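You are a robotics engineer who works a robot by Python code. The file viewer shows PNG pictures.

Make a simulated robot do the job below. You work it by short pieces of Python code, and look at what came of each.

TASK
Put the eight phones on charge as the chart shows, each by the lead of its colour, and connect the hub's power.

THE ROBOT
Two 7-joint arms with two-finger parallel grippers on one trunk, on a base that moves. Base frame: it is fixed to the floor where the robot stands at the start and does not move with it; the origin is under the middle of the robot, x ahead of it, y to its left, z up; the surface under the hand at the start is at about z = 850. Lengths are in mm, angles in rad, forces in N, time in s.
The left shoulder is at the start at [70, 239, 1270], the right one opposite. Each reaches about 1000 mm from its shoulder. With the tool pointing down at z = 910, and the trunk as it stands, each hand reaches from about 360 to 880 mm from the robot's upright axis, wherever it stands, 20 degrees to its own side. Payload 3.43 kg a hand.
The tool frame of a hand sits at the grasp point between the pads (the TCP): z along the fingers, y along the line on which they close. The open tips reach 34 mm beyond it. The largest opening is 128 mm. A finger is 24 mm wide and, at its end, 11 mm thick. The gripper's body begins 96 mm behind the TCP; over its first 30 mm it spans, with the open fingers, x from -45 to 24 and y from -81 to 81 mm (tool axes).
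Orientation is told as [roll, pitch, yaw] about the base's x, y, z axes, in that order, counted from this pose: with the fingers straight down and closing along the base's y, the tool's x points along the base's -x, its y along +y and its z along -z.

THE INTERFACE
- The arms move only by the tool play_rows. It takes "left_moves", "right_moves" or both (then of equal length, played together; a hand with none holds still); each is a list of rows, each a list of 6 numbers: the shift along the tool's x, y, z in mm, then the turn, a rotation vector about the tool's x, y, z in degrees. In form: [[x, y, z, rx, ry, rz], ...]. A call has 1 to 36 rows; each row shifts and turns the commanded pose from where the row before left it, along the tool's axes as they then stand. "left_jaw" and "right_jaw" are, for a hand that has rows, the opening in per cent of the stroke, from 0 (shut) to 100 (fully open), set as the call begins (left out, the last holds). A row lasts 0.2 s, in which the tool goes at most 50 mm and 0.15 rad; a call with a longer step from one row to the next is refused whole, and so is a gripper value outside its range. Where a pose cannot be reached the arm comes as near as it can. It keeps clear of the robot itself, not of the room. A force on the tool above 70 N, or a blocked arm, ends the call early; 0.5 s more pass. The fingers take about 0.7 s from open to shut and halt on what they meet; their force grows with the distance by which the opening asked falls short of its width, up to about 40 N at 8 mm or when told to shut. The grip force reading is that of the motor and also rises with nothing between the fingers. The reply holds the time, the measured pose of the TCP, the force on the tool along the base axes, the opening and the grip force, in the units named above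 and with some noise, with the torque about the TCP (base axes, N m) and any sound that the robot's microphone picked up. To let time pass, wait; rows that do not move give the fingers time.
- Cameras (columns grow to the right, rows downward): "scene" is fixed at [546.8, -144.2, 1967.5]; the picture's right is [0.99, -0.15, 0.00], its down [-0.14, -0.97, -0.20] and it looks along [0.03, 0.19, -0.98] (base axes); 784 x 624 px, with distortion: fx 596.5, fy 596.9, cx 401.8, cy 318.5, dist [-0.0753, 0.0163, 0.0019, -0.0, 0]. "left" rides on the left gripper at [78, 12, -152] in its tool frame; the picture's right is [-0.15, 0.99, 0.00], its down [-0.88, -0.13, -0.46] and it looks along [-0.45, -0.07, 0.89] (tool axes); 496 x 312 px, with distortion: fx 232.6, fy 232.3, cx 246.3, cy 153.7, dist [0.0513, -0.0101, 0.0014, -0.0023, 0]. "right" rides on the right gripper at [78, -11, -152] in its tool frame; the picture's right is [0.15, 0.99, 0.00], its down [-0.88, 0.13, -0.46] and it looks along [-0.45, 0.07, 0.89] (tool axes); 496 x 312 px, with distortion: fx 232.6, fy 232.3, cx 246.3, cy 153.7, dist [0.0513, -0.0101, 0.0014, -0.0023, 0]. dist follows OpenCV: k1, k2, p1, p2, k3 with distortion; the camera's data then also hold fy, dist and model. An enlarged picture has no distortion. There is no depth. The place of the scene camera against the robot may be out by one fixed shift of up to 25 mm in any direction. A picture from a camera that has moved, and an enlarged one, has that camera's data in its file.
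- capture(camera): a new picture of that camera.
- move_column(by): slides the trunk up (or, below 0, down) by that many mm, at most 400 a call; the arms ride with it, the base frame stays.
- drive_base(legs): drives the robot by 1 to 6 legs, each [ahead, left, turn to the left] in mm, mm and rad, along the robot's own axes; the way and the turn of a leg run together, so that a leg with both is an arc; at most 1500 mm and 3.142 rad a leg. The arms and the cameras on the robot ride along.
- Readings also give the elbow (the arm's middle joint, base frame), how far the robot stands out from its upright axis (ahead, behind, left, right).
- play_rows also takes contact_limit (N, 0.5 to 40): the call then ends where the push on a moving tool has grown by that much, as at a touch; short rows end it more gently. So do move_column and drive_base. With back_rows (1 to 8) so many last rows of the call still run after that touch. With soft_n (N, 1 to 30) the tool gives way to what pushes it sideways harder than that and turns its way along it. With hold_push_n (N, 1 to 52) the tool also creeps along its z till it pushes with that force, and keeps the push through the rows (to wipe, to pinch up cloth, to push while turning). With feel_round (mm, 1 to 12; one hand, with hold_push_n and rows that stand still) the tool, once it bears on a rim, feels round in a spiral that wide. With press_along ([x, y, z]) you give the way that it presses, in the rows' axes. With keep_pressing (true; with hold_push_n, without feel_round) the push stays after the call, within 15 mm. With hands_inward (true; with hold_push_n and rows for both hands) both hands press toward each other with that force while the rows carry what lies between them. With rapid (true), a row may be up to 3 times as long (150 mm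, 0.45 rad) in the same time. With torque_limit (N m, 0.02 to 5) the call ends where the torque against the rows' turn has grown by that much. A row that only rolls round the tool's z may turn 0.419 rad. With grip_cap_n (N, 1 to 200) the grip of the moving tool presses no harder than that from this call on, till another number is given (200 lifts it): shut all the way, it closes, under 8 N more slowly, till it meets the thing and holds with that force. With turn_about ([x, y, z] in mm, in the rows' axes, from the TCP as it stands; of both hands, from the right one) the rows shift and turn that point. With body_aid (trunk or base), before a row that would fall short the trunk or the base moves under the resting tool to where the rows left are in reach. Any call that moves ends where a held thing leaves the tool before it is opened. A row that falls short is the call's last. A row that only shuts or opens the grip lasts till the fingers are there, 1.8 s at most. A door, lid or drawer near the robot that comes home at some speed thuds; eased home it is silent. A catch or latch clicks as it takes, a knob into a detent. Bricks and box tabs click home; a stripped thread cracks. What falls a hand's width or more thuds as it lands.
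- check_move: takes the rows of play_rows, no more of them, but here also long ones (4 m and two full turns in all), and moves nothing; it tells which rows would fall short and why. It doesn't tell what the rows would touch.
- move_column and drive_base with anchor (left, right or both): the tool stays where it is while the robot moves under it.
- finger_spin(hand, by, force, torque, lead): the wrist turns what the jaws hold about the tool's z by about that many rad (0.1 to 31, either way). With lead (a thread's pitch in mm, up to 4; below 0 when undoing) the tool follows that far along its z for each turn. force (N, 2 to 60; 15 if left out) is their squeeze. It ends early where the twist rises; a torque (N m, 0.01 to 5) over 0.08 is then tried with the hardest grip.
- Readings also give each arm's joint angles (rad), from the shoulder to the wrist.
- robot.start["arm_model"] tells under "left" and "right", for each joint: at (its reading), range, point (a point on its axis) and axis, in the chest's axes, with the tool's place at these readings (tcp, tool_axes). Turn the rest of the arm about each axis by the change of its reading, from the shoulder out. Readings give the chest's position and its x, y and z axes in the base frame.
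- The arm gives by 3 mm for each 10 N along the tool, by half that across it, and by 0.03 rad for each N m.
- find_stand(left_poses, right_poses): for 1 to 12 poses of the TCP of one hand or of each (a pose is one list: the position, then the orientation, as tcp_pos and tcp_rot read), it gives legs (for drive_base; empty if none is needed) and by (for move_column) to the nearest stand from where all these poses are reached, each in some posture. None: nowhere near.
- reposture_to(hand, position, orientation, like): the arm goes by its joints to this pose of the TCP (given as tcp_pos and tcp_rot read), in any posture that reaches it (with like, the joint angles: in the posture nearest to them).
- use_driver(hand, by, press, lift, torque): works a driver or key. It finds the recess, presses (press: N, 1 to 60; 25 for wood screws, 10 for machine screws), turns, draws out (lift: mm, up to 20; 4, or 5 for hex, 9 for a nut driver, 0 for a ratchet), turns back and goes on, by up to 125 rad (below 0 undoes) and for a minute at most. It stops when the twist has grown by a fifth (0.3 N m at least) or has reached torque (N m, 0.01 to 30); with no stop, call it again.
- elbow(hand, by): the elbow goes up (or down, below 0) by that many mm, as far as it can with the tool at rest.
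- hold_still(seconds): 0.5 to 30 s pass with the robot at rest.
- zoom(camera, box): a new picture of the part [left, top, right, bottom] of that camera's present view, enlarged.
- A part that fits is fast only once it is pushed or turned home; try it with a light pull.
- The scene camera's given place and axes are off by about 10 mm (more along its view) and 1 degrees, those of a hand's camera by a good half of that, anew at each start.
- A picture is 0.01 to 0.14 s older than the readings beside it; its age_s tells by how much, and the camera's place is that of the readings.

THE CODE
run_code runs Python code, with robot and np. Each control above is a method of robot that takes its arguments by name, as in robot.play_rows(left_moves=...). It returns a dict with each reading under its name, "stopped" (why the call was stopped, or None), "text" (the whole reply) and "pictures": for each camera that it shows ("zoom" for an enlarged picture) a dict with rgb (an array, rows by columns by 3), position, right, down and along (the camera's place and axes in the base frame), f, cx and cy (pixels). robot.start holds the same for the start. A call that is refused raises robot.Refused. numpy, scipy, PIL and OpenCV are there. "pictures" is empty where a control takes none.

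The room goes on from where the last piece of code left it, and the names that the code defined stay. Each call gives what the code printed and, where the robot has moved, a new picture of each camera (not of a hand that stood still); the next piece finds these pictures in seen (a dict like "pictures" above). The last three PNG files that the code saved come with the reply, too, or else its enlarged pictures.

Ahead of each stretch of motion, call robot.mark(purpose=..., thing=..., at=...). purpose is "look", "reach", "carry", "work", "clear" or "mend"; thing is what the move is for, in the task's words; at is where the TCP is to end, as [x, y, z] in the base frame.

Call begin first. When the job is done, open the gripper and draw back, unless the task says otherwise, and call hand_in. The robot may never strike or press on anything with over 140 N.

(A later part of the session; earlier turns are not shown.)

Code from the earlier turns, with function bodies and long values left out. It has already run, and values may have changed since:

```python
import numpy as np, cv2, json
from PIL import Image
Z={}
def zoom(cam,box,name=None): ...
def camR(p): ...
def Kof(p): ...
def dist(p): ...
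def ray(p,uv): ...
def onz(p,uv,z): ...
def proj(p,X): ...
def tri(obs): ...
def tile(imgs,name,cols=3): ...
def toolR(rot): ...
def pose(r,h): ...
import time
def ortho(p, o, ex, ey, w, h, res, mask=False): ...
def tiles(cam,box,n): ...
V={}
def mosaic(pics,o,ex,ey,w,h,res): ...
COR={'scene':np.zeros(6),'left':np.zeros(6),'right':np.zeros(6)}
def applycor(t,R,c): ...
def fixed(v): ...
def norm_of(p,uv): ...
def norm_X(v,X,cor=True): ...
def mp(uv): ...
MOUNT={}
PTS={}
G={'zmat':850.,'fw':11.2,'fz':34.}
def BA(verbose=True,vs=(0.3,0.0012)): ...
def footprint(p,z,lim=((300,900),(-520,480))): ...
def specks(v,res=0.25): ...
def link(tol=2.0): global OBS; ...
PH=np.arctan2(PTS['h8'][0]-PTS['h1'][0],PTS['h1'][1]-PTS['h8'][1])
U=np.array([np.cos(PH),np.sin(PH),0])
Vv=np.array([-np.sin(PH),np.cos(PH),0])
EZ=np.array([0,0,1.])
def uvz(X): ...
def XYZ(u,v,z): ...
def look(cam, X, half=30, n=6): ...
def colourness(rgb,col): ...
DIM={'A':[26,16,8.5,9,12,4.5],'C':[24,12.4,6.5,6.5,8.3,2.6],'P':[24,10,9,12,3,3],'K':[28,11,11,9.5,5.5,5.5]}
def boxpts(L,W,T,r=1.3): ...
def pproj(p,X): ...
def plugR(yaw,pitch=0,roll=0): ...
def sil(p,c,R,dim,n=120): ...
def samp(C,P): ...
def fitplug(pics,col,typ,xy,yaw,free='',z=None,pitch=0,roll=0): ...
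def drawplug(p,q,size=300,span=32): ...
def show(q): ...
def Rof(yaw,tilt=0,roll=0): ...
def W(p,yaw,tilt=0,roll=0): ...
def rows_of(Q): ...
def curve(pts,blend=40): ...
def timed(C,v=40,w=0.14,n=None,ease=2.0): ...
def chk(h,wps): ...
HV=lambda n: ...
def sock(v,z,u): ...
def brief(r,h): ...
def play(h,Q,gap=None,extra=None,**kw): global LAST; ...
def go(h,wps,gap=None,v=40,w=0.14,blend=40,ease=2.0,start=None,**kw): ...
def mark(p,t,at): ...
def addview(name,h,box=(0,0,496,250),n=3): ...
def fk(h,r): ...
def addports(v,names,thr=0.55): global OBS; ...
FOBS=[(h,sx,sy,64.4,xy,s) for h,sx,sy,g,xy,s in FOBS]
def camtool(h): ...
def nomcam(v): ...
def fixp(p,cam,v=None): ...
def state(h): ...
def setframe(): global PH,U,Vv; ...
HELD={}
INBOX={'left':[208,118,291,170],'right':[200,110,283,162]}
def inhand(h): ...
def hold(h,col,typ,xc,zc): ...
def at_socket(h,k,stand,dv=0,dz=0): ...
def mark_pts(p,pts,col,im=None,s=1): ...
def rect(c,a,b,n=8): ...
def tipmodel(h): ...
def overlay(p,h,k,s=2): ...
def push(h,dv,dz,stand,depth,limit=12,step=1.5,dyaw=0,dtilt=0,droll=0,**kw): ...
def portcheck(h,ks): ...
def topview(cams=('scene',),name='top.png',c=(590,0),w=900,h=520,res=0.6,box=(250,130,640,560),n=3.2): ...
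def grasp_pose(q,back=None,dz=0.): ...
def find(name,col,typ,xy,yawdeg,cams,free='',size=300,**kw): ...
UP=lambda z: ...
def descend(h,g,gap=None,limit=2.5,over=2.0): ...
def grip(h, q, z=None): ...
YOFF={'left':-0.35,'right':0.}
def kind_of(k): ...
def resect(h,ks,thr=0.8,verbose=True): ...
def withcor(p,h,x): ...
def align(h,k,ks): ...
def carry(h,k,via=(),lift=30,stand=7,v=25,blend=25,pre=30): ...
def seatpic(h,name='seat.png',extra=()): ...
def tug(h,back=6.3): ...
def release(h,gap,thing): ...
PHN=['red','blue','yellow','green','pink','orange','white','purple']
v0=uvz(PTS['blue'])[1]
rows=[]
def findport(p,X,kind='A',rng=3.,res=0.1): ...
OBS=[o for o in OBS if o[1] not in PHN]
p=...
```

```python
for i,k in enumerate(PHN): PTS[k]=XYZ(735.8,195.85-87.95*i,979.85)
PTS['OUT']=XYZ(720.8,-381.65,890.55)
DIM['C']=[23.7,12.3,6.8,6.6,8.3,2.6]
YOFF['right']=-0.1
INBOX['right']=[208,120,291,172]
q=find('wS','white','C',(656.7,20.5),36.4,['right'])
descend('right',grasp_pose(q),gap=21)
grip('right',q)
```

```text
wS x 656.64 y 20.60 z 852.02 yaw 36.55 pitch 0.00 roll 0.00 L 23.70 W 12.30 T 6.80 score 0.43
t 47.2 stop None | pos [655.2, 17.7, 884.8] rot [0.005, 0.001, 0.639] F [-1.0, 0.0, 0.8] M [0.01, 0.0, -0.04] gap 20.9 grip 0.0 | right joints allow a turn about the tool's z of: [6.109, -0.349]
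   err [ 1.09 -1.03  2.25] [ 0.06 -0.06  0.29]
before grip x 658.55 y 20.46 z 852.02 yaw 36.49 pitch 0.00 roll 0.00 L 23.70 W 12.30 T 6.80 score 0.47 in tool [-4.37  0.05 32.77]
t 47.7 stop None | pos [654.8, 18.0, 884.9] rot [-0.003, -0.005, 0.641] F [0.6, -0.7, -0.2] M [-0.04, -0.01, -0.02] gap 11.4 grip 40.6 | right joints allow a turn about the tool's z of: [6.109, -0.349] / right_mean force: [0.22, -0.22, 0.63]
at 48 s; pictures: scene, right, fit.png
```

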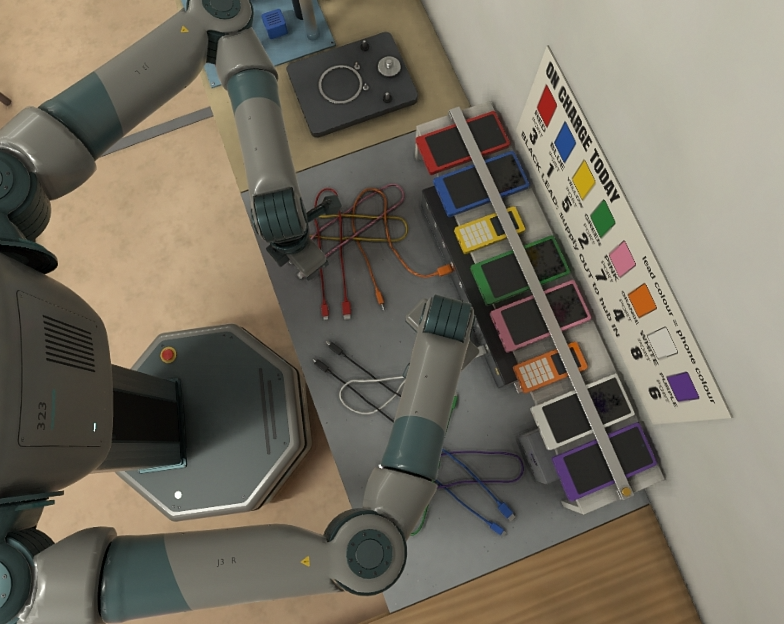

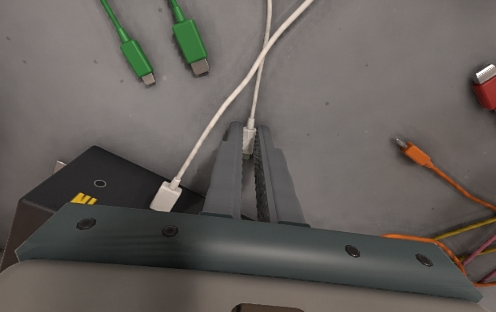

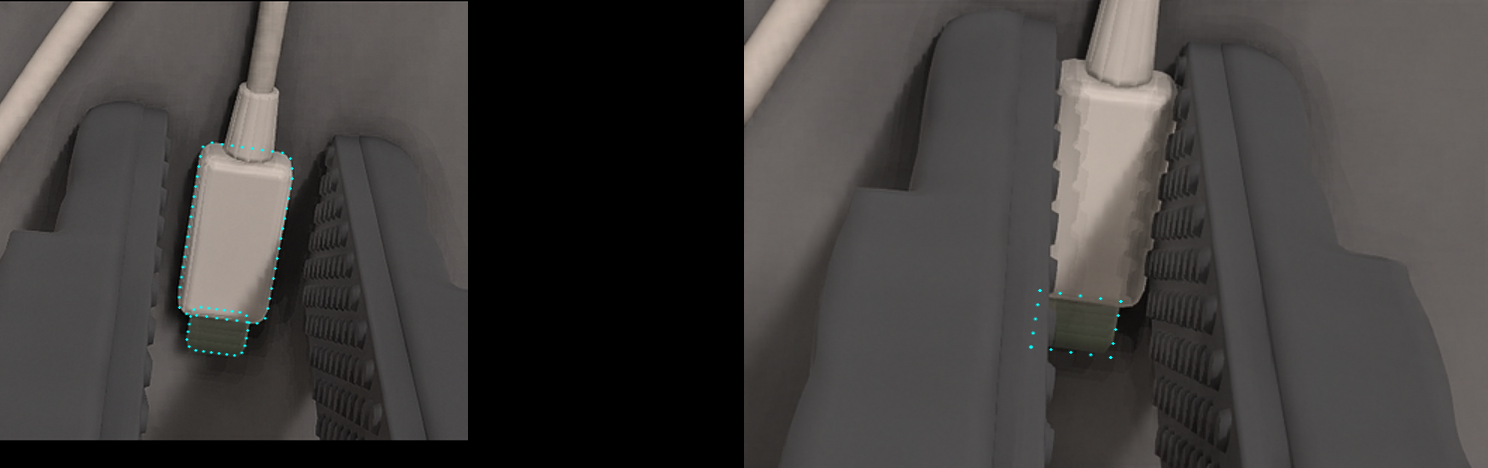

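```python
HELD['right']['tip'][1]=YOFF['right']
mark('carry','white lead to the white phone',at_socket('right','white',-6.6))
r=carry('right','white',lift=75,pre=45,stand=6,blend=[50,30])
e=align('right','white',['pink','orange','purple','green'])
```

```text
t 51.8 stop None | pos [763.3, -162.8, 1009.7] rot [0.005, -0.002, 0.229] F [-0.5, 0.2, -0.2] M [0.02, 0.01, -0.02] gap 11.1 grip 40.1 | right joints allow a turn about the tool's z of: [5.585, -0.175]
   err [-0.17  0.8  -2.81] [ 0.07 -0.17  0.29]
resect ['pink', 'orange', 'purple'] shift [-0.52  0.26  0.45] rot [-0.02 -0.01  0.01] res 0.4780513220829981
tip-socket [-6.6   1.26 -2.42] raw [-6.09  1.01 -2.88] lift 124.80000000000007 yaw,tilt,roll err [ 0.07 -0.17  0.29]
at 52 s; pictures: scene, right, align.png
```

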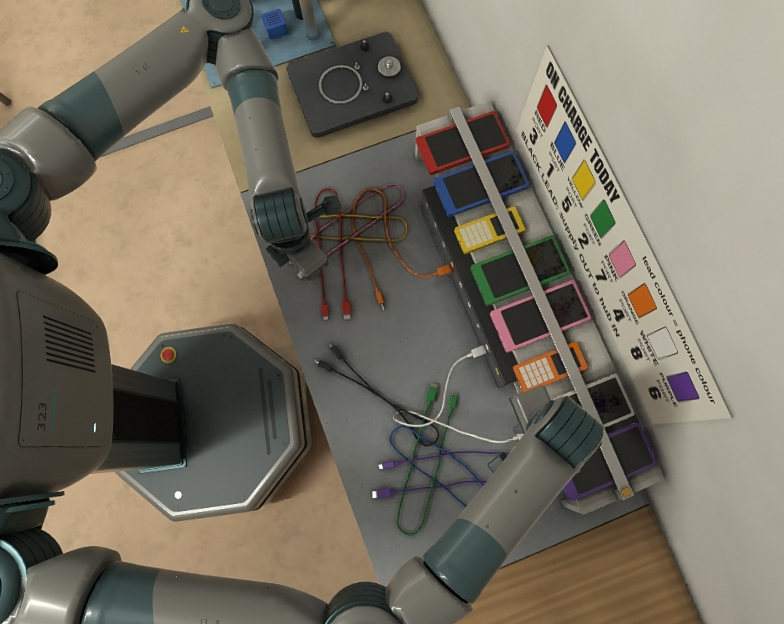

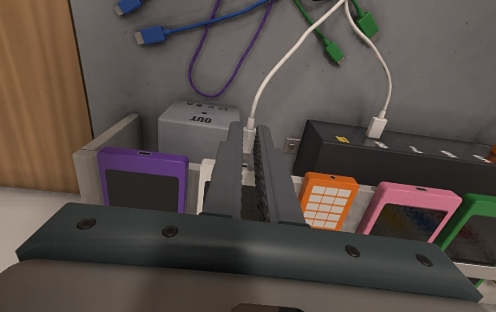

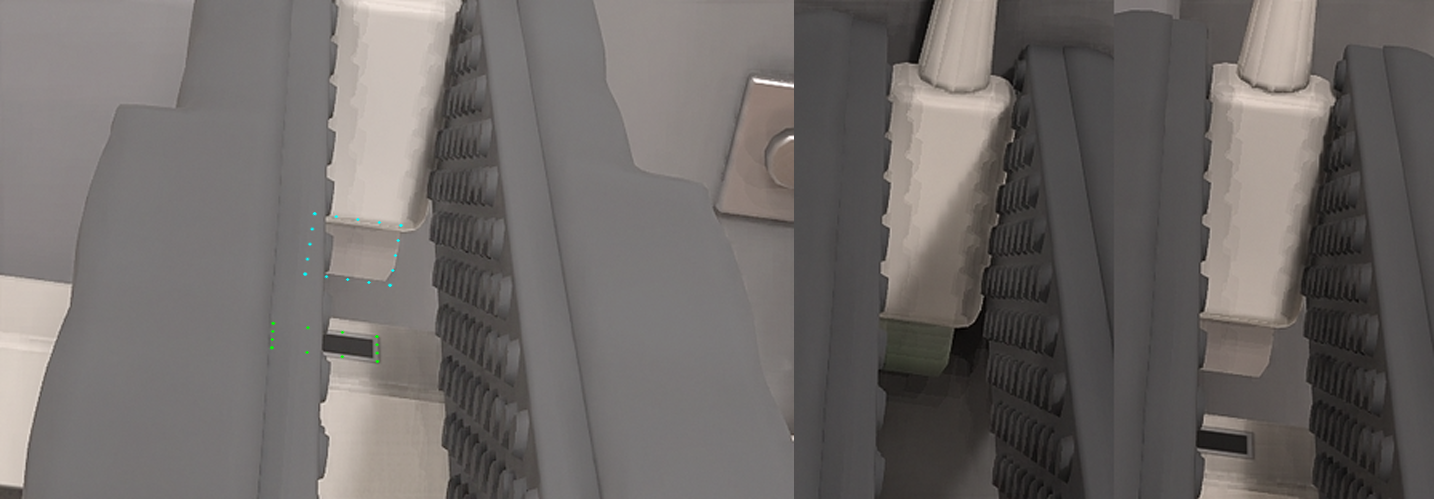

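```python
def closein(h,e,to=2.0,dz=None):
    s=state(h); dz=-e[2] if dz is None else dz
    d=W((-e[0]-to)*U-e[1]*Vv+dz*EZ,PH-s[3],HELD[h]['tilt']-s[4],-s[5])
    d[3:]*=0.7
    Q=np.array([s,s+d*[.35,.35,.6,.6,.6,.6],s+d*[.8,.8,1,1,1,1],s+d]); return play(h,Q)
mark('work','white lead into the white phone',at_socket('right','white',-6.6))
r=closein('right',e,dz=2.65)
e=align('right','white',['pink','orange','purple','green'])
```

```text
t 52.6 stop None | pos [768.1, -162.6, 1012.5] rot [0.005, -0.002, 0.229] F [0.2, -0.4, 0.2] M [0.0, -0.01, -0.01] gap 11.1 grip 40.2 | right joints allow a turn about the tool's z of: [5.76, -0.175]
   err [0.03 0.39 0.15] [ 0.05 -0.12  0.2 ]
resect ['pink', 'orange', 'purple'] shift [-0.98  0.17  0.15] rot [-0.04 -0.   -0.03] res 0.5766864171569424
tip-socket [-2.34  0.25  0.07] raw [-1.36  0.12 -0.08] lift 127.60000000000002 yaw,tilt,roll err [ 0.07 -0.17  0.29]
at 53 s; pictures: scene, right, align.png
```

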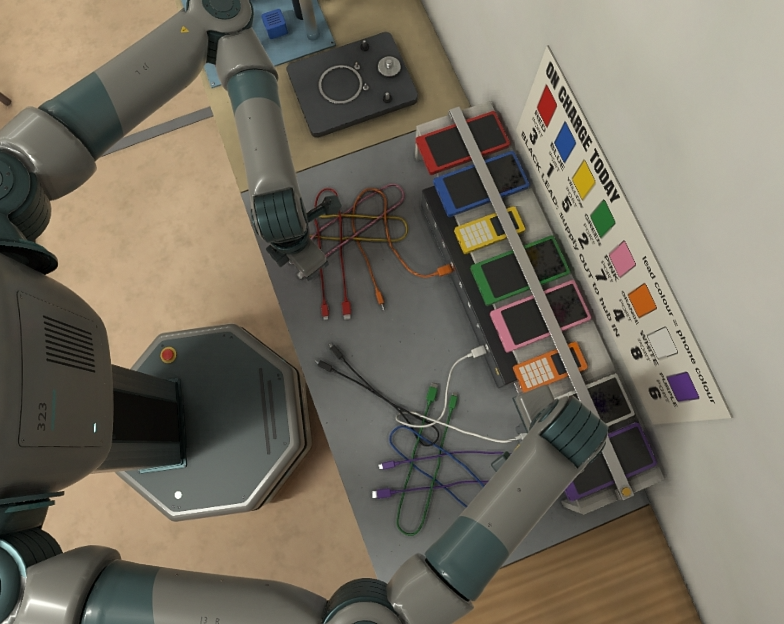

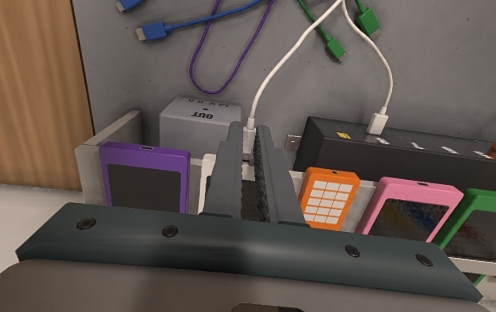

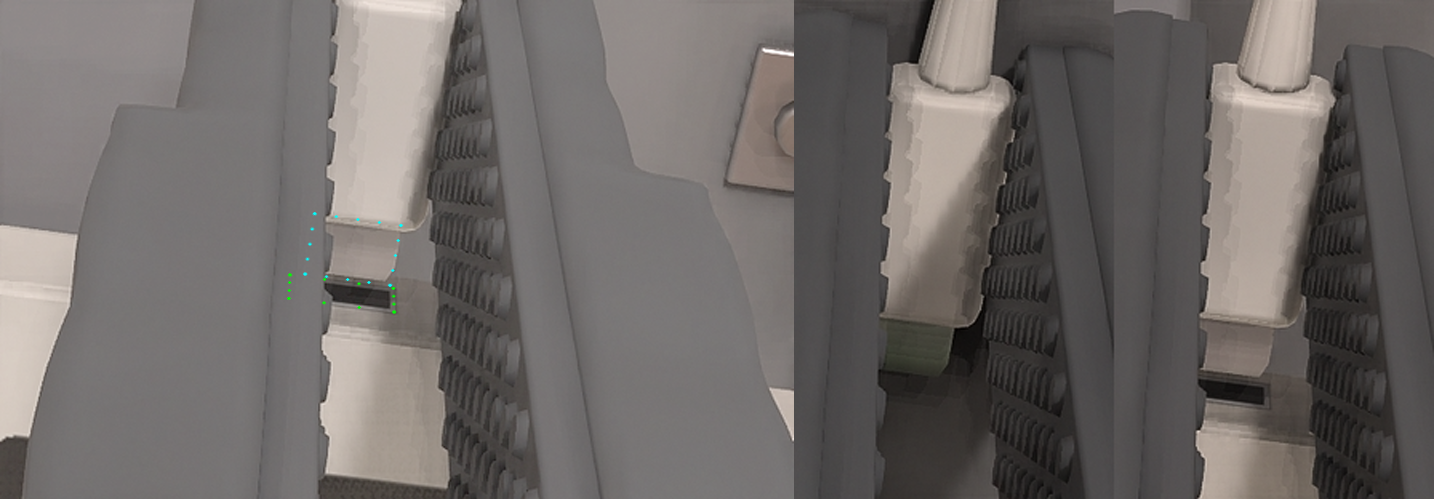

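```python
r=push('right',-0.2,0.0,2.3,6.6+5,limit=18,step=1.2)
a=seatpic('right')
o=portcheck('right',['orange','purple'])
```

```text
t 55.7 stop None | pos [777.5, -160.2, 1012.9] rot [0.001, 0.011, 0.229] F [-10.4, -2.2, -1.7] M [-0.05, 0.32, -0.03] gap 11.1 grip 39.3 | right joints allow a turn about the tool's z of: [5.76, -0.175] / heard: snap
   err [-4.19 -0.54  0.4 ] [ 0.   -0.74 -0.23]
   moved [9.7  0.22 0.4 ] F [-10.63   0.2   -1.7 ]
orange [ 0.  -0.3  2.1] 0.92
purple [0.   1.   2.15] 0.92
at 56 s; pictures: scene, right, seat.png
```

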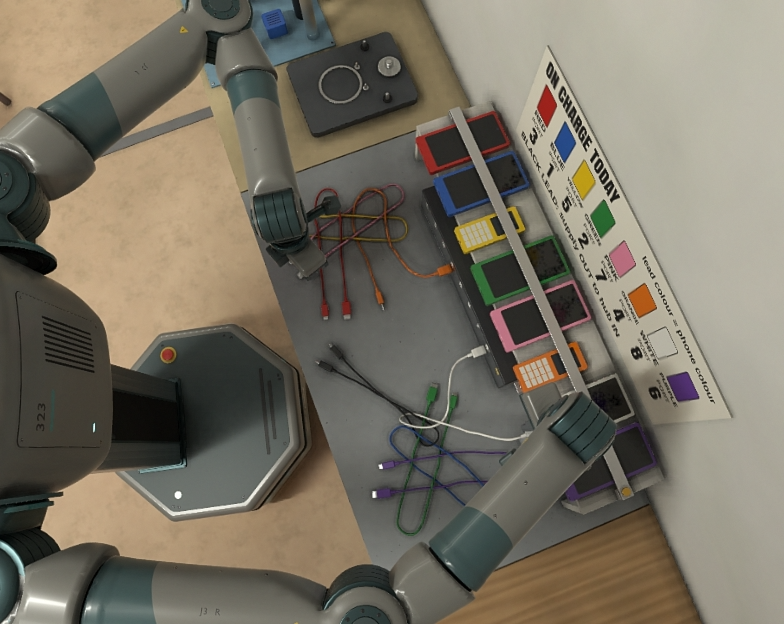

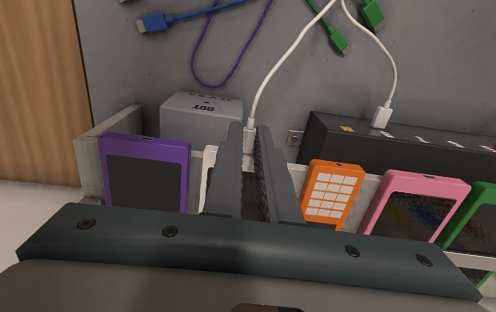

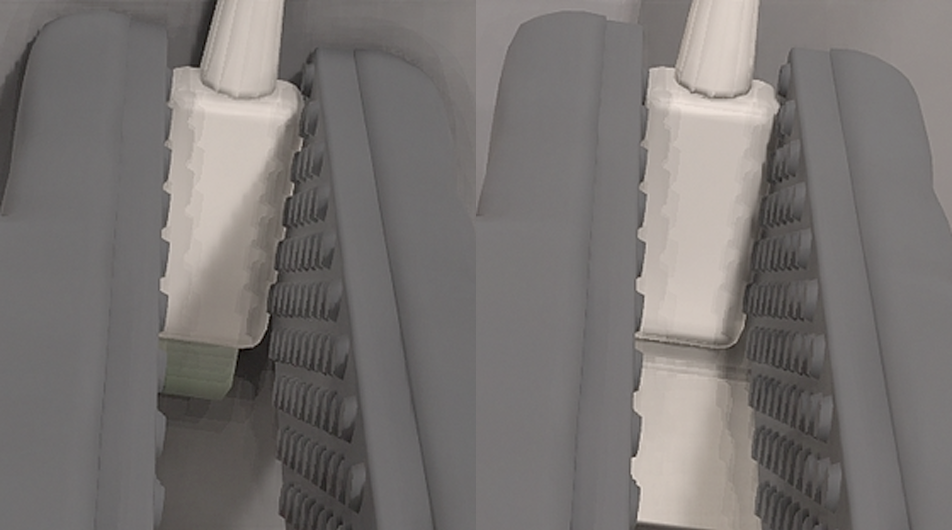

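```python
tug('right',6.6); seatpic('right',extra=[a]);
topview()
p=look('scene',[580,-130,855],half=110); Image.fromarray(cv2.resize(p['rgb'],None,fx=1.5,fy=1.5,interpolation=cv2.INTER_CUBIC)).save('t.png')
```

```text
t 57.0 stop None | pos [777.0, -160.3, 1012.6] rot [0.001, -0.007, 0.229] F [3.5, 0.0, -3.7] M [-0.02, -0.08, -0.02] gap 11.1 grip 39.6 | right joints allow a turn about the tool's z of: [5.76, -0.175] / right_mean force: [3.4, 0.09, -2.86]
   moved [-0.51  0.02 -0.3 ] pull [ 3.33 -0.68 -2.86]
at 57 s; pictures: scene, seat.png, top.png, t.png
```

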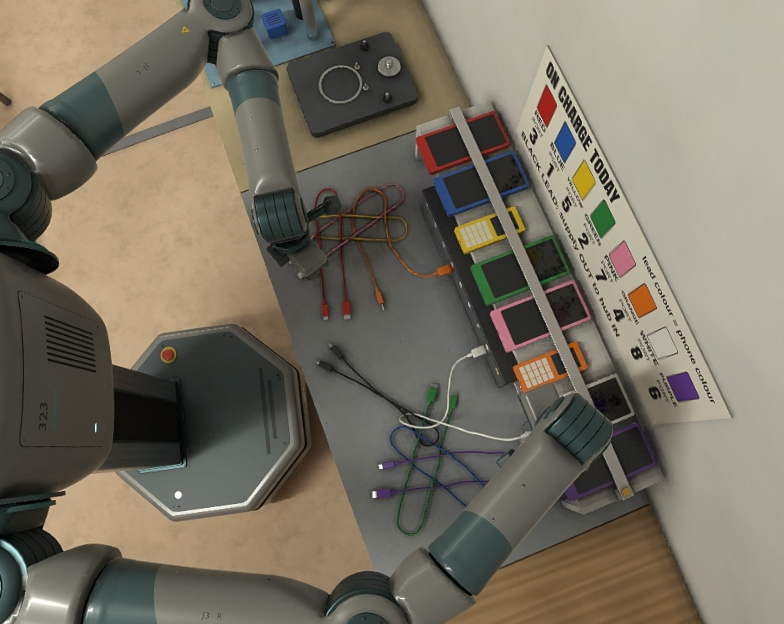

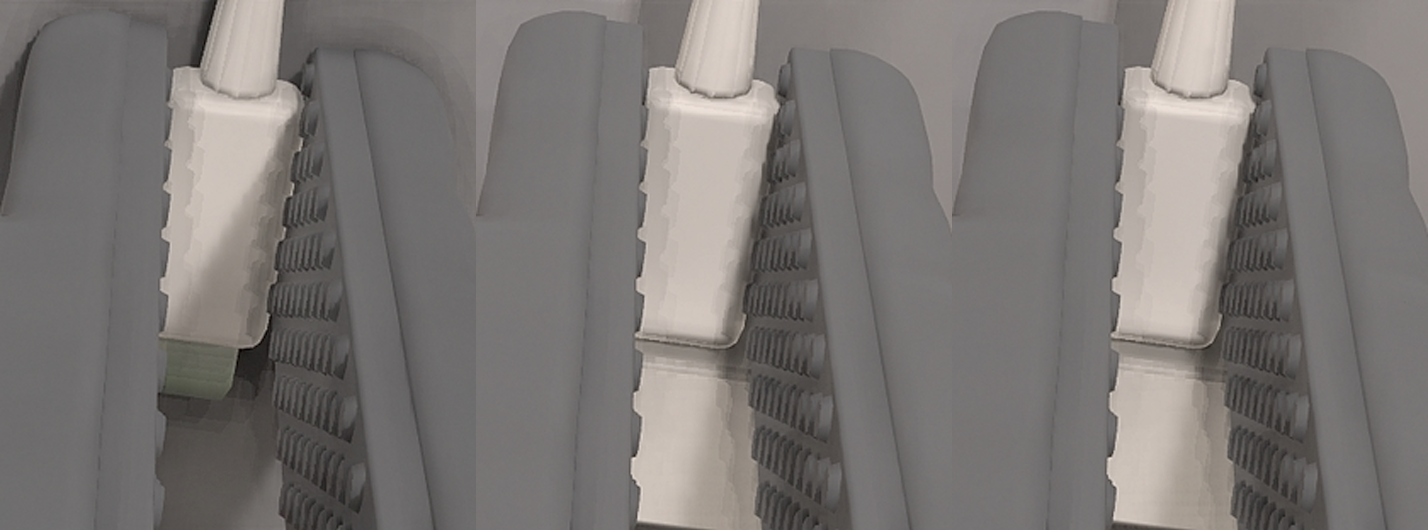

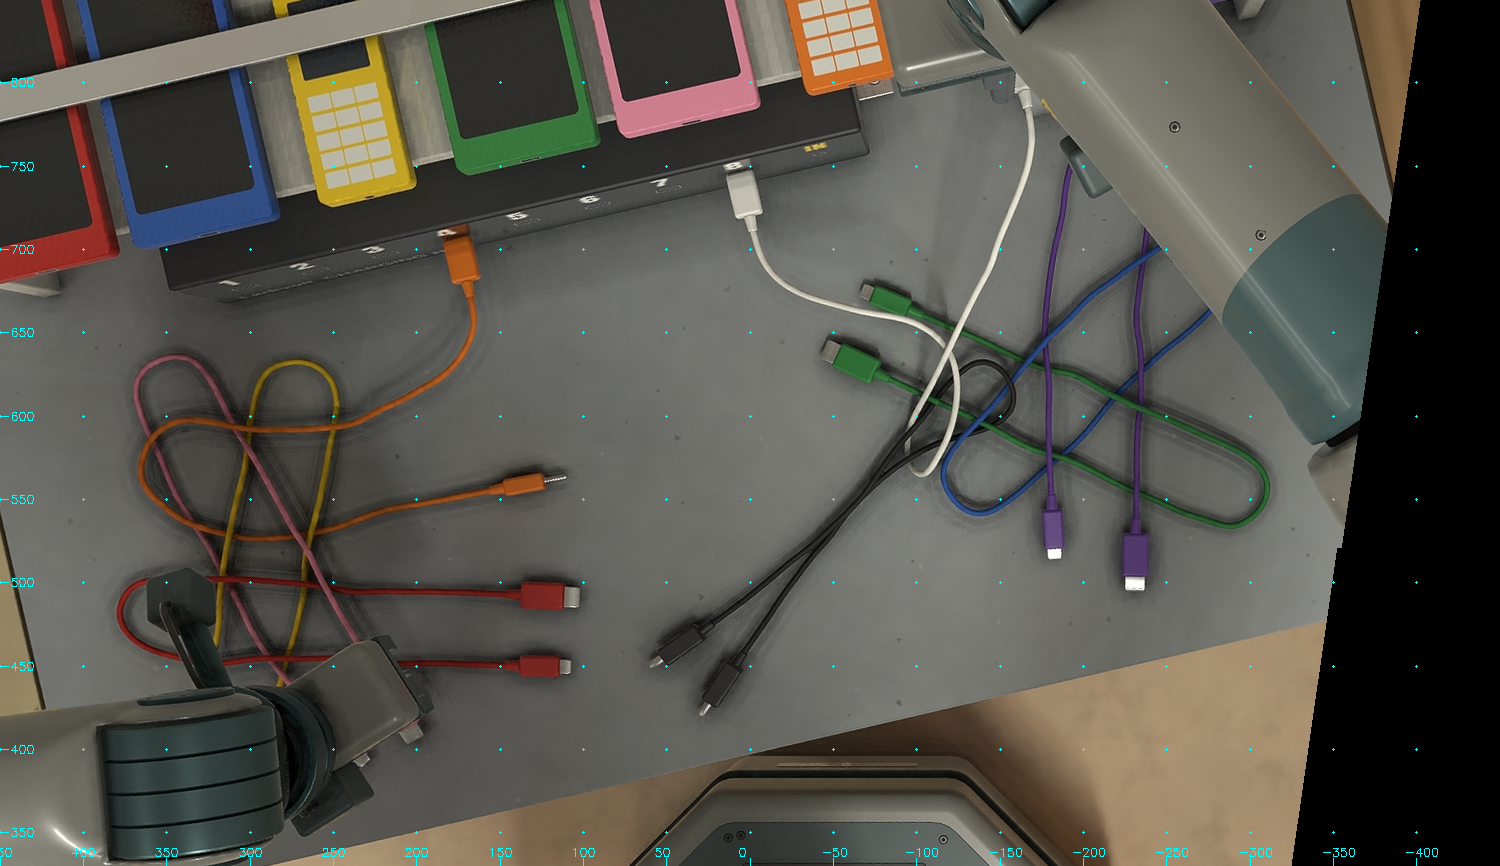

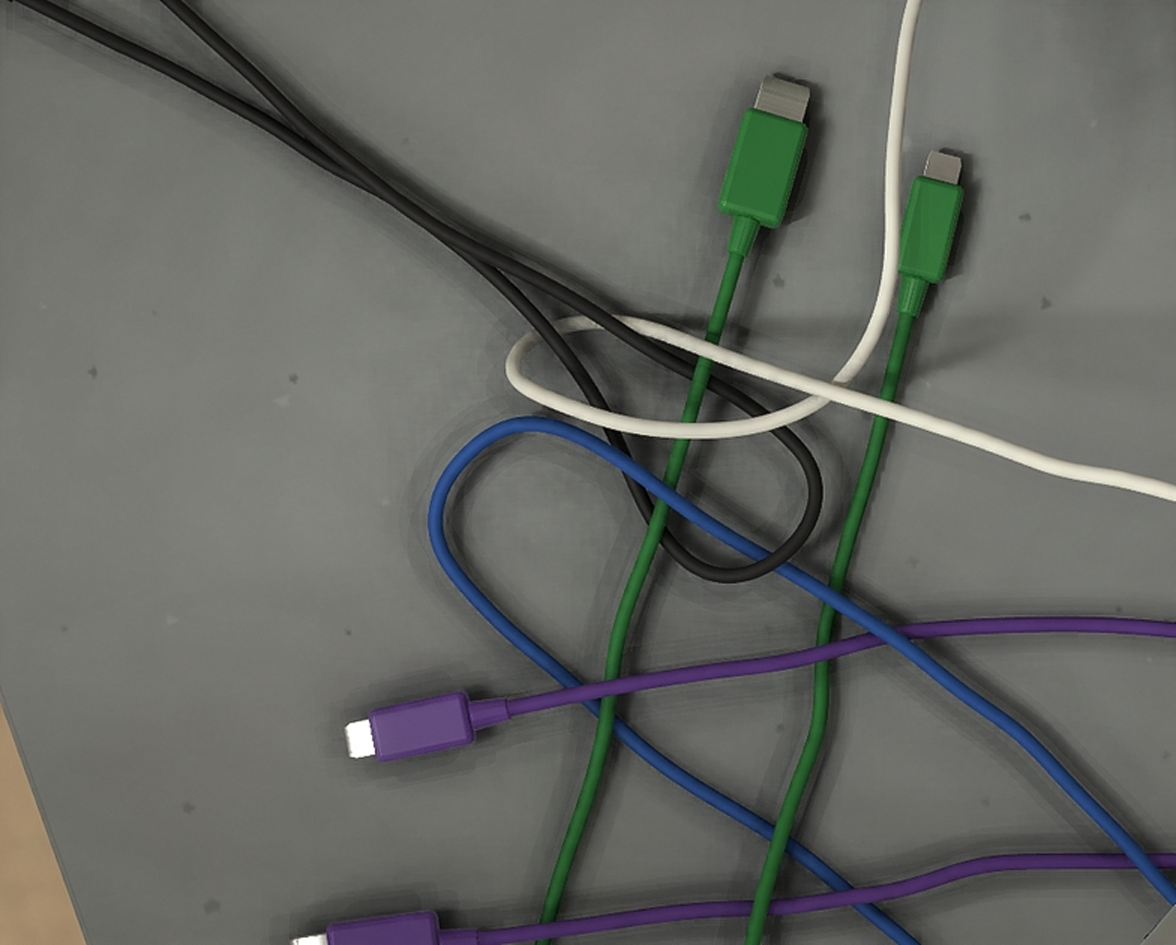

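```python
import shutil,importlib.util,os
print([ (c,shutil.which(c)) for c in ('gcc','cc','clang','g++','tcc')],[(m,importlib.util.find_spec(m) is not None) for m in ('numba','matplotlib','skimage')],os.cpu_count())
# mosaics for tracing: start pictures, where all leads are seen
A=mosaic(fixed('L0'),[580,0,G['zmat']+3],[0,-1,0],[-1,0,0],840,480,0.6)
B=mosaic(fixed('R0'),[580,0,G['zmat']+3],[0,-1,0],[-1,0,0],840,480,0.6)
Cc=mosaic(fixed('S0'),[580,0,G['zmat']+3],[0,-1,0],[-1,0,0],840,480,0.6)
def length(pts): return np.linalg.norm(np.diff(np.array(pts,float),axis=0),axis=1).sum()
Image.fromarray(A).save('t.png'); Image.fromarray(B).save('t2.png')
```

```text
[('gcc', None), ('cc', None), ('clang', None), ('g++', None), ('tcc', None)] [('numba', False), ('matplotlib', False), ('skimage', False)] 2
at 57 s; pictures: t.png, t2.png
```

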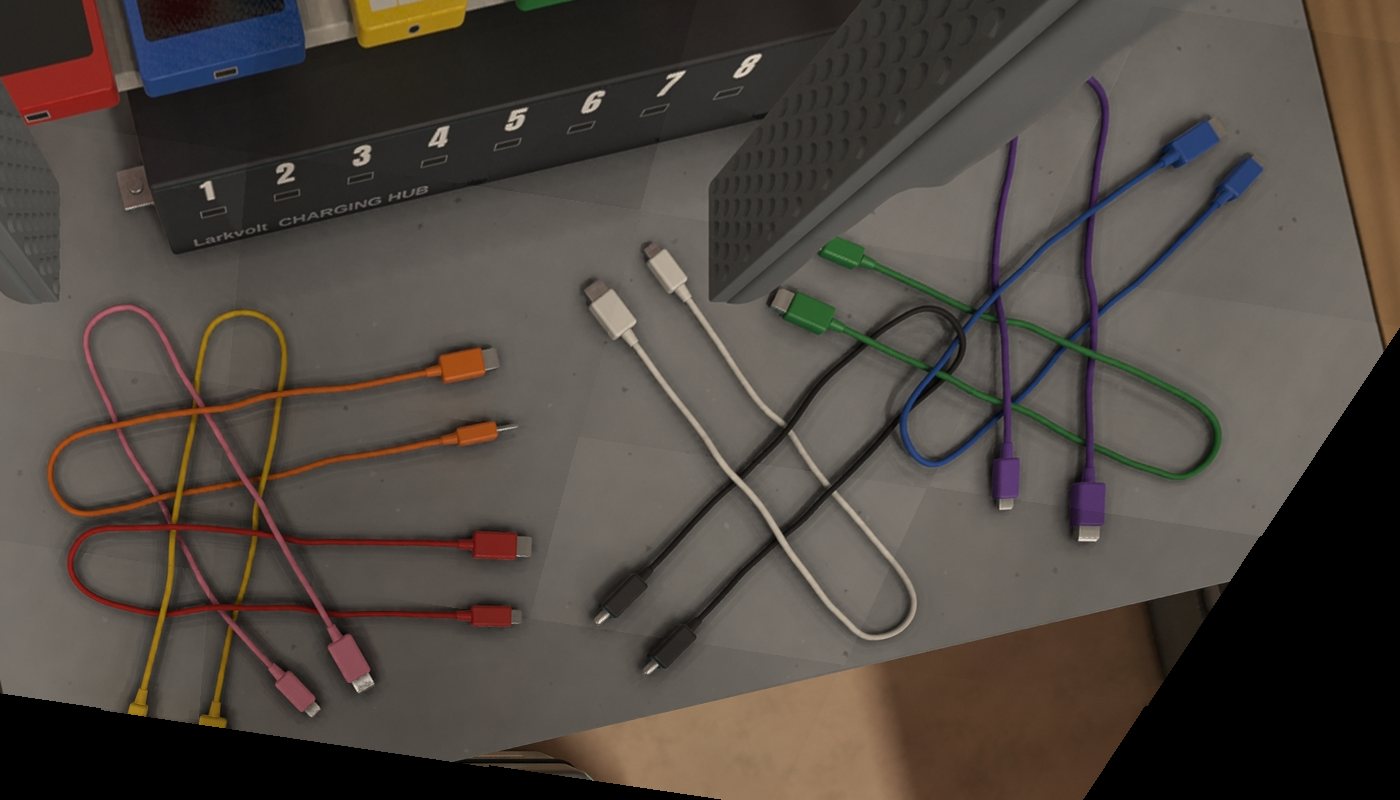

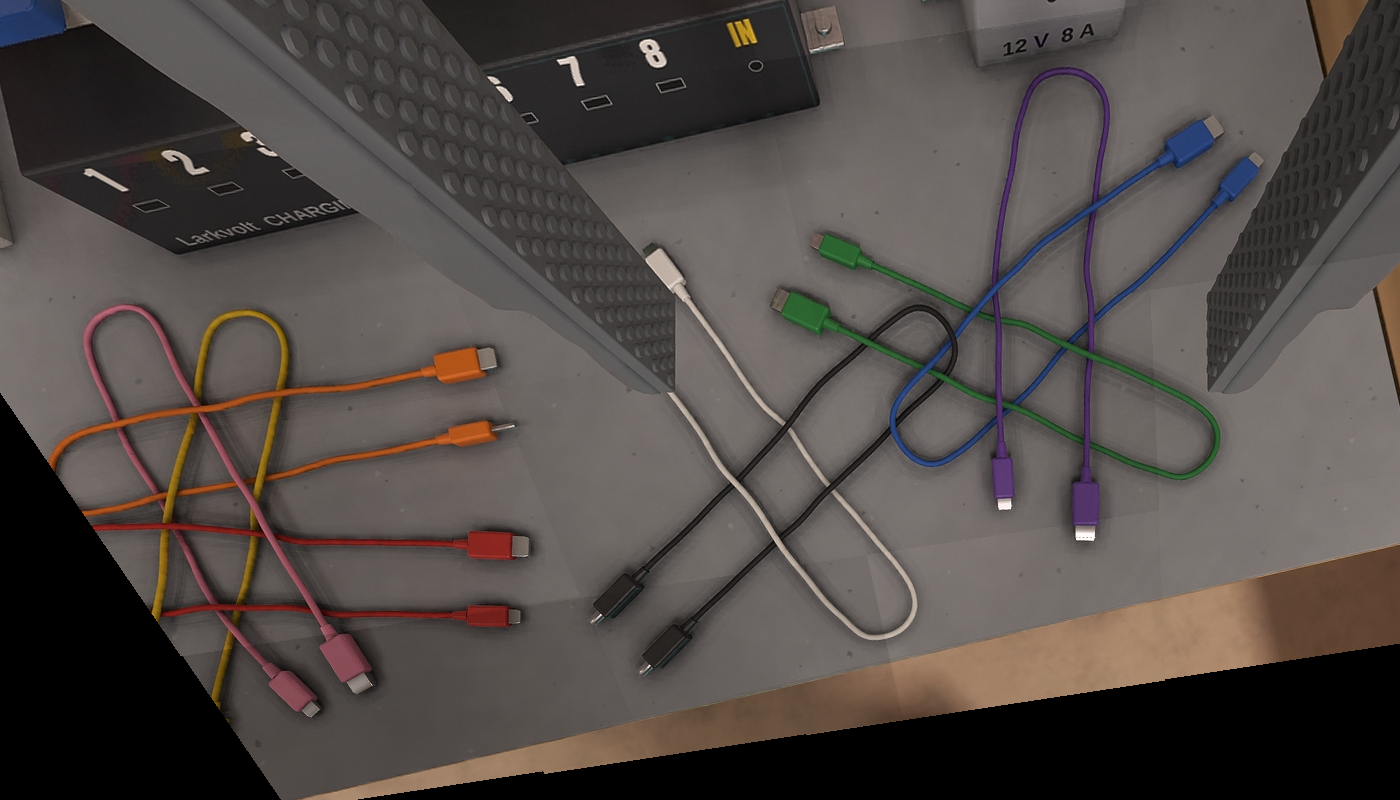

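```python
src=r'''
import numpy as np, cv2, copy
from scipy.linalg import solve_banded
from scipy.spatial import cKDTree
from scipy.interpolate import splprep,splev
PH=0.2269; U=np.array([np.cos(PH),np.sin(PH),0]);Vv=np.array([-np.sin(PH),np.cos(PH),0]);EZ=np.array([0,0,1.])
NAMES=['orange','red','pink','yellow','white','black','green','blue','purple']
RGB=dict(orange=(230,110,20),red=(200,30,30),pink=(240,140,180),yellow=(230,200,20),white=(250,250,250),black=(10,10,10),green=(30,150,50),blue=(40,90,220),purple=(130,50,180))
N=58; DS=10.
def resample(P,n=N):
    P=np.array(P,float); tck,u=splprep(P.T,s=0,k=2); Q=np.array(splev(np.linspace(0,1,1500),tck)).T
    s=np.r_[0,np.cumsum(np.linalg.norm(np.diff(Q,axis=0),axis=1))]; t=np.linspace(0,s[-1],n)
    return np.array([np.interp(t,s,Q[:,j]) for j in range(Q.shape[1])]).T,s[-1]
def crossings(X):
    out=[];n=len(X)
    for a in range(n):
        for b in range(a,n):
            p=X[a][:-1,None,:2];r=np.diff(X[a],axis=0)[:,None,:2];q=X[b][None,:-1,:2];s=np.diff(X[b],axis=0)[None,:,:2]
            cr=lambda u,v:u[...,0]*v[...,1]-u[...,1]*v[...,0]
            d=cr(r,s)+1e-12;t=cr(q-p,s)/d;u=cr(q-p,r)/d
            for i,j in zip(*np.nonzero((t>=0)&(t<1)&(u>=0)&(u<1))):
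                if a!=b or j>i+1: out.append((a,i+t[i,j],b,j+u[i,j]))
    return out
class Sim:
    def __init__(s,X,EI=23000,mu=0.7,mp=4.,muc=0.15,plast=0.):
        s.n=len(X); s.x=np.array(X,float).reshape(-1,3); s.v=0*s.x; s.EI=EI; s.mu=mu; s.muc=muc
        m=np.ones((s.n,N)); m[:,:3]=mp; m[:,-3:]=mp; s.m=m.ravel(); r=np.full((s.n,N),1.8); r[:,:3]=4.2;r[:,-3:]=4.;r[:,3]=2.8;r[:,-4]=2.8; s.r=r.ravel()
        s.L=np.linalg.norm(np.diff(s.x,axis=0),axis=1); s.on=np.ones(s.n*N-1); s.on[N-1::N]=0
        s.L=np.repeat(np.r_[s.L*s.on,0].reshape(s.n,N).sum(1)/(N-1),N)[:-1]
        s.fix={}; s.seg=np.nonzero(s.on)[0]; s.T=np.zeros(s.n*N-1); s.k=0
    def idx(s,c,end): b=NAMES.index(c)*N; return b+np.arange(4) if end==0 else b+N-1-np.arange(4)
    def pose(s,c,end):
        p=s.x[s.idx(c,end)]; d=p[0]-p[3]; d/=np.linalg.norm(d); return (p[1]*0.75+p[2]*0.25),np.arctan2(d[1],d[0]),np.arcsin(d[2])
    def put(s,c,end,p,yaw):
        d=np.array([np.cos(yaw),np.sin(yaw),0]); i=s.idx(c,end); s.fix[(c,end)]=(i,p+np.outer(1.25-np.arange(4),d)*s.L[i[1]])
    def step(s,dt=0.0015):
        x=s.x; X=x.reshape(s.n,N,3); b=X[:,:-2]-2*X[:,1:-1]+X[:,2:]
        f=np.zeros_like(X); f[:,:-2]-=b; f[:,1:-1]+=2*b; f[:,2:]-=b
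        w=1/s.m
        for i,p in s.fix.values(): w[i]=0
        a=f.reshape(-1,3)*(9810*s.EI/DS**4)*w[:,None]; a[:,2]-=9810
        s.v=(s.v+a*dt)*(1-12*dt); y=x+s.v*dt
        for i,p in s.fix.values(): y[i]=p
        Y=y.reshape(s.n,N,3)
        for sl in (slice(0,4),slice(N-4,N)):
            P=Y[:,sl]; mm=s.m[:N][sl]; t=np.arange(4)-(mm*np.arange(4)).sum()/mm.sum(); c=(P*mm[:,None]).sum(1)/mm.sum(); d=(P*(mm*t)[:,None]).sum(1)/(mm*t*t).sum()
            Y[:,sl]=c[:,None]+t[None,:,None]*d[:,None]
        if s.k%8==0:
            mid=(y[s.seg]+y[s.seg+1])/2; pr=cKDTree(mid).query_pairs(19,output_type='ndarray'); i,j=s.seg[pr[:,0]],s.seg[pr[:,1]]
            k=(np.abs(i-j)>3)|(i//N!=j//N); s.pi,s.pj=i[k],j[k]
        s.k+=1; T=0; pen=np.zeros(len(y))
        for it in range(2):
            d=np.diff(y,axis=0); l=np.linalg.norm(d,axis=1); t=d/l[:,None]*s.on[:,None]
            ab=np.zeros((3,len(l))); ab[1]=w[:-1]+w[1:]+0.02; o=-w[1:-1]*(t[:-1]*t[1:]).sum(1); ab[0,1:]=o; ab[2,:-1]=o
            lam=solve_banded((1,1),ab,(l-s.L)*s.on*(w[:-1]+w[1:]>0),check_finite=False); T=T+lam
            g=t*lam[:,None]; y[:-1]+=g*w[:-1,None]; y[1:]-=g*w[1:,None]
            i,j=s.pi,s.pj; p=y[i];q=y[j];d1=y[i+1]-p;d2=y[j+1]-q;r=p-q
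            A=(d1*d1).sum(1);E=(d2*d2).sum(1);B=(d1*d2).sum(1);C=(d1*r).sum(1);F=(d2*r).sum(1)
            u=np.clip((B*F-C*E)/(A*E-B*B+1e-6),0,1); v=np.clip((B*u+F)/E,0,1); u=np.clip((B*v-C)/A,0,1)
            n=r+d1*u[:,None]-d2*v[:,None]; dn=np.linalg.norm(n,axis=1)+1e-9
            gap=s.r[i]*(1-u)+s.r[i+1]*u+s.r[j]*(1-v)+s.r[j+1]*v-dn; k=gap>0
            if k.any():
                i,j,u,v,n,gap=i[k],j[k],u[k],v[k],n[k]/dn[k,None],gap[k]
                ids=np.stack([i,i+1,j,j+1]); co=np.stack([1-u,u,v-1,-v]); ws=(co*co*w[ids]).sum(0)+1e-6
                rel=((y[ids]-x[ids])*co[...,None]).sum(0); rel-=n*(rel*n).sum(1)[:,None]; rn=np.linalg.norm(rel,axis=1)+1e-9
                imp=(n*gap[:,None]-rel*np.minimum(1,s.muc*gap/rn)[:,None])/ws[:,None]*0.7
                dd=((co*w[ids])[...,None]*imp[None]).reshape(-1,3); ii=ids.ravel()
                for c in range(3): y[:,c]+=np.bincount(ii,dd[:,c],len(y))
            pz=np.maximum(s.r-y[:,2],0)*(w>0); y[:,2]+=pz
            sl=y[:,:2]-x[:,:2]; sn=np.linalg.norm(sl,axis=1)+1e-9; y[:,:2]-=sl*np.minimum(1,s.mu*pz/sn)[:,None]
            uu=y@U-719; k=(uu>0)&(y[:,2]<76)&(y@Vv>-245)&(y@Vv<155)&(w>0); y[k]-=np.outer(uu[k],U)
        s.v=np.clip((y-x)/dt,-900,900); s.x=y; s.T=0.97*s.T+0.03*T/dt**2/9810
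    def run(s,t,dt=0.0015):
        for k in range(int(t/dt)): s.step(dt)
    def carry(s,c,end,path,speed=260,dt=0.0015):
        p,yaw,_=s.pose(c,end); P=np.array(path,float)
        for y0 in [yaw]:
            if y0>np.radians(78): y0-=2*np.pi
        P=np.vstack([np.r_[p,y0],P]); 
        P[np.isnan(P[:,3]),3]=y0
        for _ in range(3): P=np.vstack([P[:1]]+[np.stack([.75*a+.25*b,.25*a+.75*b]) for a,b in zip(P[:-1],P[1:])]+[P[-1:]])
        d=np.diff(P,axis=0); L=np.r_[0,np.cumsum(np.maximum(np.linalg.norm(d[:,:3],axis=1),np.abs(d[:,3])*90)+1e-6)]
        ts=np.linspace(0,L[-1],int(L[-1]/speed/dt)); Q=np.array([np.interp(ts,L,P[:,j]) for j in range(4)]).T; tm=0
        for q in Q: s.put(c,end,q[:3],q[3]); s.step(dt); tm=max(tm,s.T.max())
        s.run(0.3); return tm,s.T.max()
    def draw(s,res=1.2,label=''):
        H,W=int(500/res),int(860/res); im=np.full((H,W,3),125,np.uint8); px=lambda p:(int((420-p[1])/res*8),int((830-p[0])/res*8))
        for a,b in (((721,155),(721,-245)),((721,-338),(721,-426)),((388,330),(388,-480))): cv2.line(im,px(a[0]*U+a[1]*Vv),px(b[0]*U+b[1]*Vv),(60,60,60),2,cv2.LINE_AA,3)
        z=(s.x[s.seg,2]+s.x[s.seg+1,2])
        for i in s.seg[np.argsort(z)]:
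            k=i%N; th=(15 if k<3 else 11 if k>N-5 else 3.6)
            cv2.line(im,px(s.x[i]),px(s.x[i+1]),RGB[NAMES[i//N]],max(1,int(round(th/res*0.8))),cv2.LINE_AA,3)
        cv2.putText(im,label,(5,H-8),0,0.5,(0,255,255),1); return im
    def status(s,c,end):
        p,yaw,pit=s.pose(c,end); d=np.array([np.cos(yaw),np.sin(yaw),0]); e=np.array([-d[1],d[0],0])
        own=set(NAMES.index(c)*N+(np.arange(8) if end==0 else N-1-np.arange(8))); seg=np.array([i for i in s.seg if i not in own and i+1 not in own])
        Q=np.concatenate([s.x[seg]*(1-t)+s.x[seg+1]*t for t in (0,.33,.67)])-p; ids=np.tile(seg,3)
        k=(np.abs(Q@d+2)<14)&(np.abs(Q@e)<22)&(Q[:,2]>-6)&(Q[:,2]<125)
        return p,yaw,pit,sorted({NAMES[i//N] for i in ids[k]})
SOCK={'h%d'%n:(721,127.9-41.97*(n-1),42) for n in range(1,9)}; SOCK.update(IN=(721,-213.8,42),OUT=(721,-381.7,42))
for i,k in enumerate(['red','blue','yellow','green','pink','orange','white','purple']): SOCK[k]=(736,195.85-87.95*i,131)
def sk(k,back=0,dz=0): u,v,z=SOCK[k]; return np.r_[(u-13-back)*U+v*Vv+(z+dz)*EZ,PH]
'''
open('ropesim.py','w').write(src)
import importlib,sys; sys.path.insert(0,'.'); import ropesim as rs; importlib.reload(rs)
TR={'orange':[(462,365),(428,372),(350,387),(280,395),(200,410),(120,424),(70,440),(50,475),(62,505),(90,513),(170,495),(260,479),(330,460),(400,448),(443,439),(477,433)],
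'red':[(494,545),(459,545),(380,543),(300,541),(260,533),(175,526),(110,528),(78,542),(70,570),(90,598),(155,613),(230,607),(320,612),(400,615),(457,616),(490,616)],
'pink':[(350,657),(331,626),(275,525),(240,467),(200,405),(170,345),(150,315),(125,306),(95,318),(85,350),(100,395),(122,440),(160,500),(185,560),(222,610),(270,665),(294,691)],
'yellow':[(209,736),(216,700),(232,620),(255,530),(263,480),(280,400),(284,350),(270,320),(240,312),(210,325),(200,360),(195,415),(178,495),(172,560),(163,615),(143,690),(134,722)],
'white':[(613,314),(635,343),(700,425),(740,480),(780,540),(820,595),(855,631),(885,637),(912,615),(908,580),(870,535),(830,485),(785,425),(750,388),(689,298),(667,271)],
'black':[(625,594),(650,567),(740,475),(785,425),(820,378),(865,340),(905,312),(935,310),(958,335),(950,368),(895,420),(833,490),(780,540),(740,575),(697,620),(673,646)],
'green':[(810,311),(842,328),(930,370),(1005,402),(1085,442),(1150,470),(1190,475),(1216,450),(1212,415),(1170,388),(1090,352),(1025,325),(985,316),(930,292),(873,264),(843,251)],
'blue':[(1190,143),(1160,163),(1092,210),(1040,250),(997,295),(960,335),(925,375),(900,410),(903,445),(930,465),(965,450),(1005,412),(1060,350),(1090,322),(1150,272),(1215,205),(1239,181)],
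'purple':[(1087,503),(1088,467),(1090,350),(1089,270),(1095,200),(1106,130),(1100,88),(1068,70),(1035,82),(1018,130),(1000,230),(996,290),(1002,350),(1003,443),(1004,478)]}
X0=[]
for c in rs.NAMES:
    P=np.array([(580-(r-399.5)*0.6,-(k-699.5)*0.6) for k,r in TR[c]])
    e0=P[0]+(P[0]-P[1])/np.linalg.norm(P[0]-P[1])*12.5; e1=P[-1]+(P[-1]-P[-2])/np.linalg.norm(P[-1]-P[-2])*12
    Q,L=rs.resample(np.vstack([e0,P,e1])); print(c,round(L)); X0.append(np.c_[Q,np.full(rs.N,1.8)])
for a,i,b,j in rs.crossings(X0): print(rs.NAMES[a],round(i,1),rs.NAMES[b],round(j,1),X0[a][int(i)][:2])
```

```text
orange 565
red 558
pink 562
yellow 564
white 562
black 561
green 562
blue 560
purple 561
orange 17.2 pink 18.8 [574.37 296.17]
orange 22.6 pink 36.1 [565.81 344.99]
orange 36.1 pink 41.3 [520.62 325.49]
orange 41.7 pink 13.6 [529.67 276.81]
orange 12.4 yellow 22.4 [583.29 247.42]
orange 17.6 yellow 36.5 [574.37 296.17]
orange 37.3 yellow 41.6 [523.14 315.9 ]
orange 42.6 yellow 17.3 [531.55 267.08]
red 14.3 pink 9.6 [496.52 247.73]
red 21.1 pink 43.1 [504.14 315.73]
red 39.2 pink 49.0 [455.05 289.86]
red 45.5 pink 4.5 [452.73 231.21]
red 16.0 yellow 13.9 [500.45 266.92]
red 20.9 yellow 43.6 [503.74 305.94]
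red 35.7 yellow 48.9 [451.93 328.88]
red 40.2 yellow 9.3 [455.55 280.08]
pink 12.3 yellow 16.0 [517.45 262.13]
pink 19.5 yellow 35.8 [575.72 299.14]
pink 43.8 yellow 44.2 [505.57 317.67]
pink 50.1 yellow 8.3 [447.59 281.36]
white 13.8 black 11.2 [539.64 -18.76]
white 18.4 black 46.6 [498.7  -46.25]
white 39.0 black 42.1 [525.68 -80.54]
white 44.0 black 15.5 [557.56 -57.3 ]
black 22.7 green 5.1 [611.74 -94.37]
black 32.4 green 10.4 [ 596.99 -149.2 ]
black 29.8 blue 19.9 [ 624.6  -152.49]
black 36.1 blue 26.0 [ 570.52 -120.44]
green 9.4 blue 22.5 [ 599.29 -134.68]
green 14.8 blue 36.2 [ 579.97 -180.07]
green 41.0 blue 41.4 [ 610.57 -229.8 ]
green 46.6 blue 17.9 [ 629.37 -173.95]
green 14.2 purple 51.1 [ 579.97 -180.07]
green 20.0 purple 4.9 [ 553.63 -233.08]
green 39.5 purple 10.5 [ 606.46 -238.77]
green 45.4 purple 46.1 [ 627.3  -183.59]
blue 8.4 purple 19.2 [ 696.7  -239.71]
blue 16.4 purple 44.6 [ 645.17 -180.77]
blue 35.5 purple 51.9 [ 567.79 -178.94]
blue 43.2 purple 12.3 [ 625.03 -232.63]
at 57 s; pictures: none, as the robot has not moved
```

```python
import copy
leg=lambda i:'A' if i<28 else 'S'
def first_over(a,i,b,j):
    a,b=rs.NAMES[a],rs.NAMES[b]; la,lb=leg(i),leg(j)
    if (a,b)==('orange','pink'): return not(la=='S' and lb=='A')
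    if (a,b)==('orange','yellow'): return la=='A'
    if (a,b)==('red','pink'): return lb=='S'
    if (a,b)==('red','yellow'): return not(la=='S' and lb=='S')
    if (a,b)==('pink','yellow'): return not(la=='S' and lb=='S')
    if (a,b)==('white','black'): return la=='A'
    if (a,b)==('black','green'): return False
    if (a,b)==('black','blue'): return i<33
    if (a,b)==('green','blue'): return lb=='S'
    if (a,b)==('green','purple'): return la=='S' and lb=='A'
    if (a,b)==('blue','purple'): return la=='A'
Xi=np.array(X0); cr=rs.crossings(X0); ar=np.arange(rs.N)
for it in range(200):
    ch=False
    for a,i,b,j in cr:
        if not first_over(a,i,b,j): a,i,b,j=b,j,a,i
        d=np.interp(j,ar,Xi[b,:,2])+4.2-np.interp(i,ar,Xi[a,:,2])
        if d>0.05: ch=True; Xi[a,:,2]+=d*np.exp(-((ar-i)/0.9)**2)*0.8
    if not ch: break
print(it,Xi[...,2].max())
Xi[:,:3,2]=4.2;Xi[:,-3:,2]=4.0
def signs(s):
    X=s.x.reshape(-1,rs.N,3); return [(a,i,b,j,np.interp(i,ar,X[a,:,2])>np.interp(j,ar,X[b,:,2])) for a,i,b,j in rs.crossings(X)]
nan=np.nan
def std_path(s,c,end,k,lift=30,via=(),pre=30):
    p,yaw,_=s.pose(c,end); return [np.r_[p+[0,0,lift],nan]]+[np.array(v,float) for v in via]+[rs.sk(k,pre+9),rs.sk(k,12),rs.sk(k)]
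def replay(**kw):
    s=rs.Sim(Xi,**kw); s.run(0.4)
    bad=sum(o!=first_over(a,i,b,j) for a,i,b,j,o in signs(s) if a!=b)
    ims=[s.draw(label=str(kw)+' bad %d'%bad)]
    s.carry('orange',0,std_path(s,'orange',0,'h4')); s.carry('white',0,std_path(s,'white',0,'h8')); s.carry('white',1,std_path(s,'white',1,'white',75,pre=45))
    ims.append(s.draw()); return s,ims
t0=time.time(); allims=[]
for kw in (dict(EI=23000,mu=0.8,mp=4),dict(EI=10000,mu=0.8,mp=4),dict(EI=10000,mu=1.3,mp=6)):
    s_,ims=replay(**kw); allims+=ims; print(time.time()-t0)
tile(allims,'t.png',2)
```

```text
7 9.946405564877935
8.386906862258911
16.29497742652893
24.448524951934814
at 57 s; pictures: t.png
```

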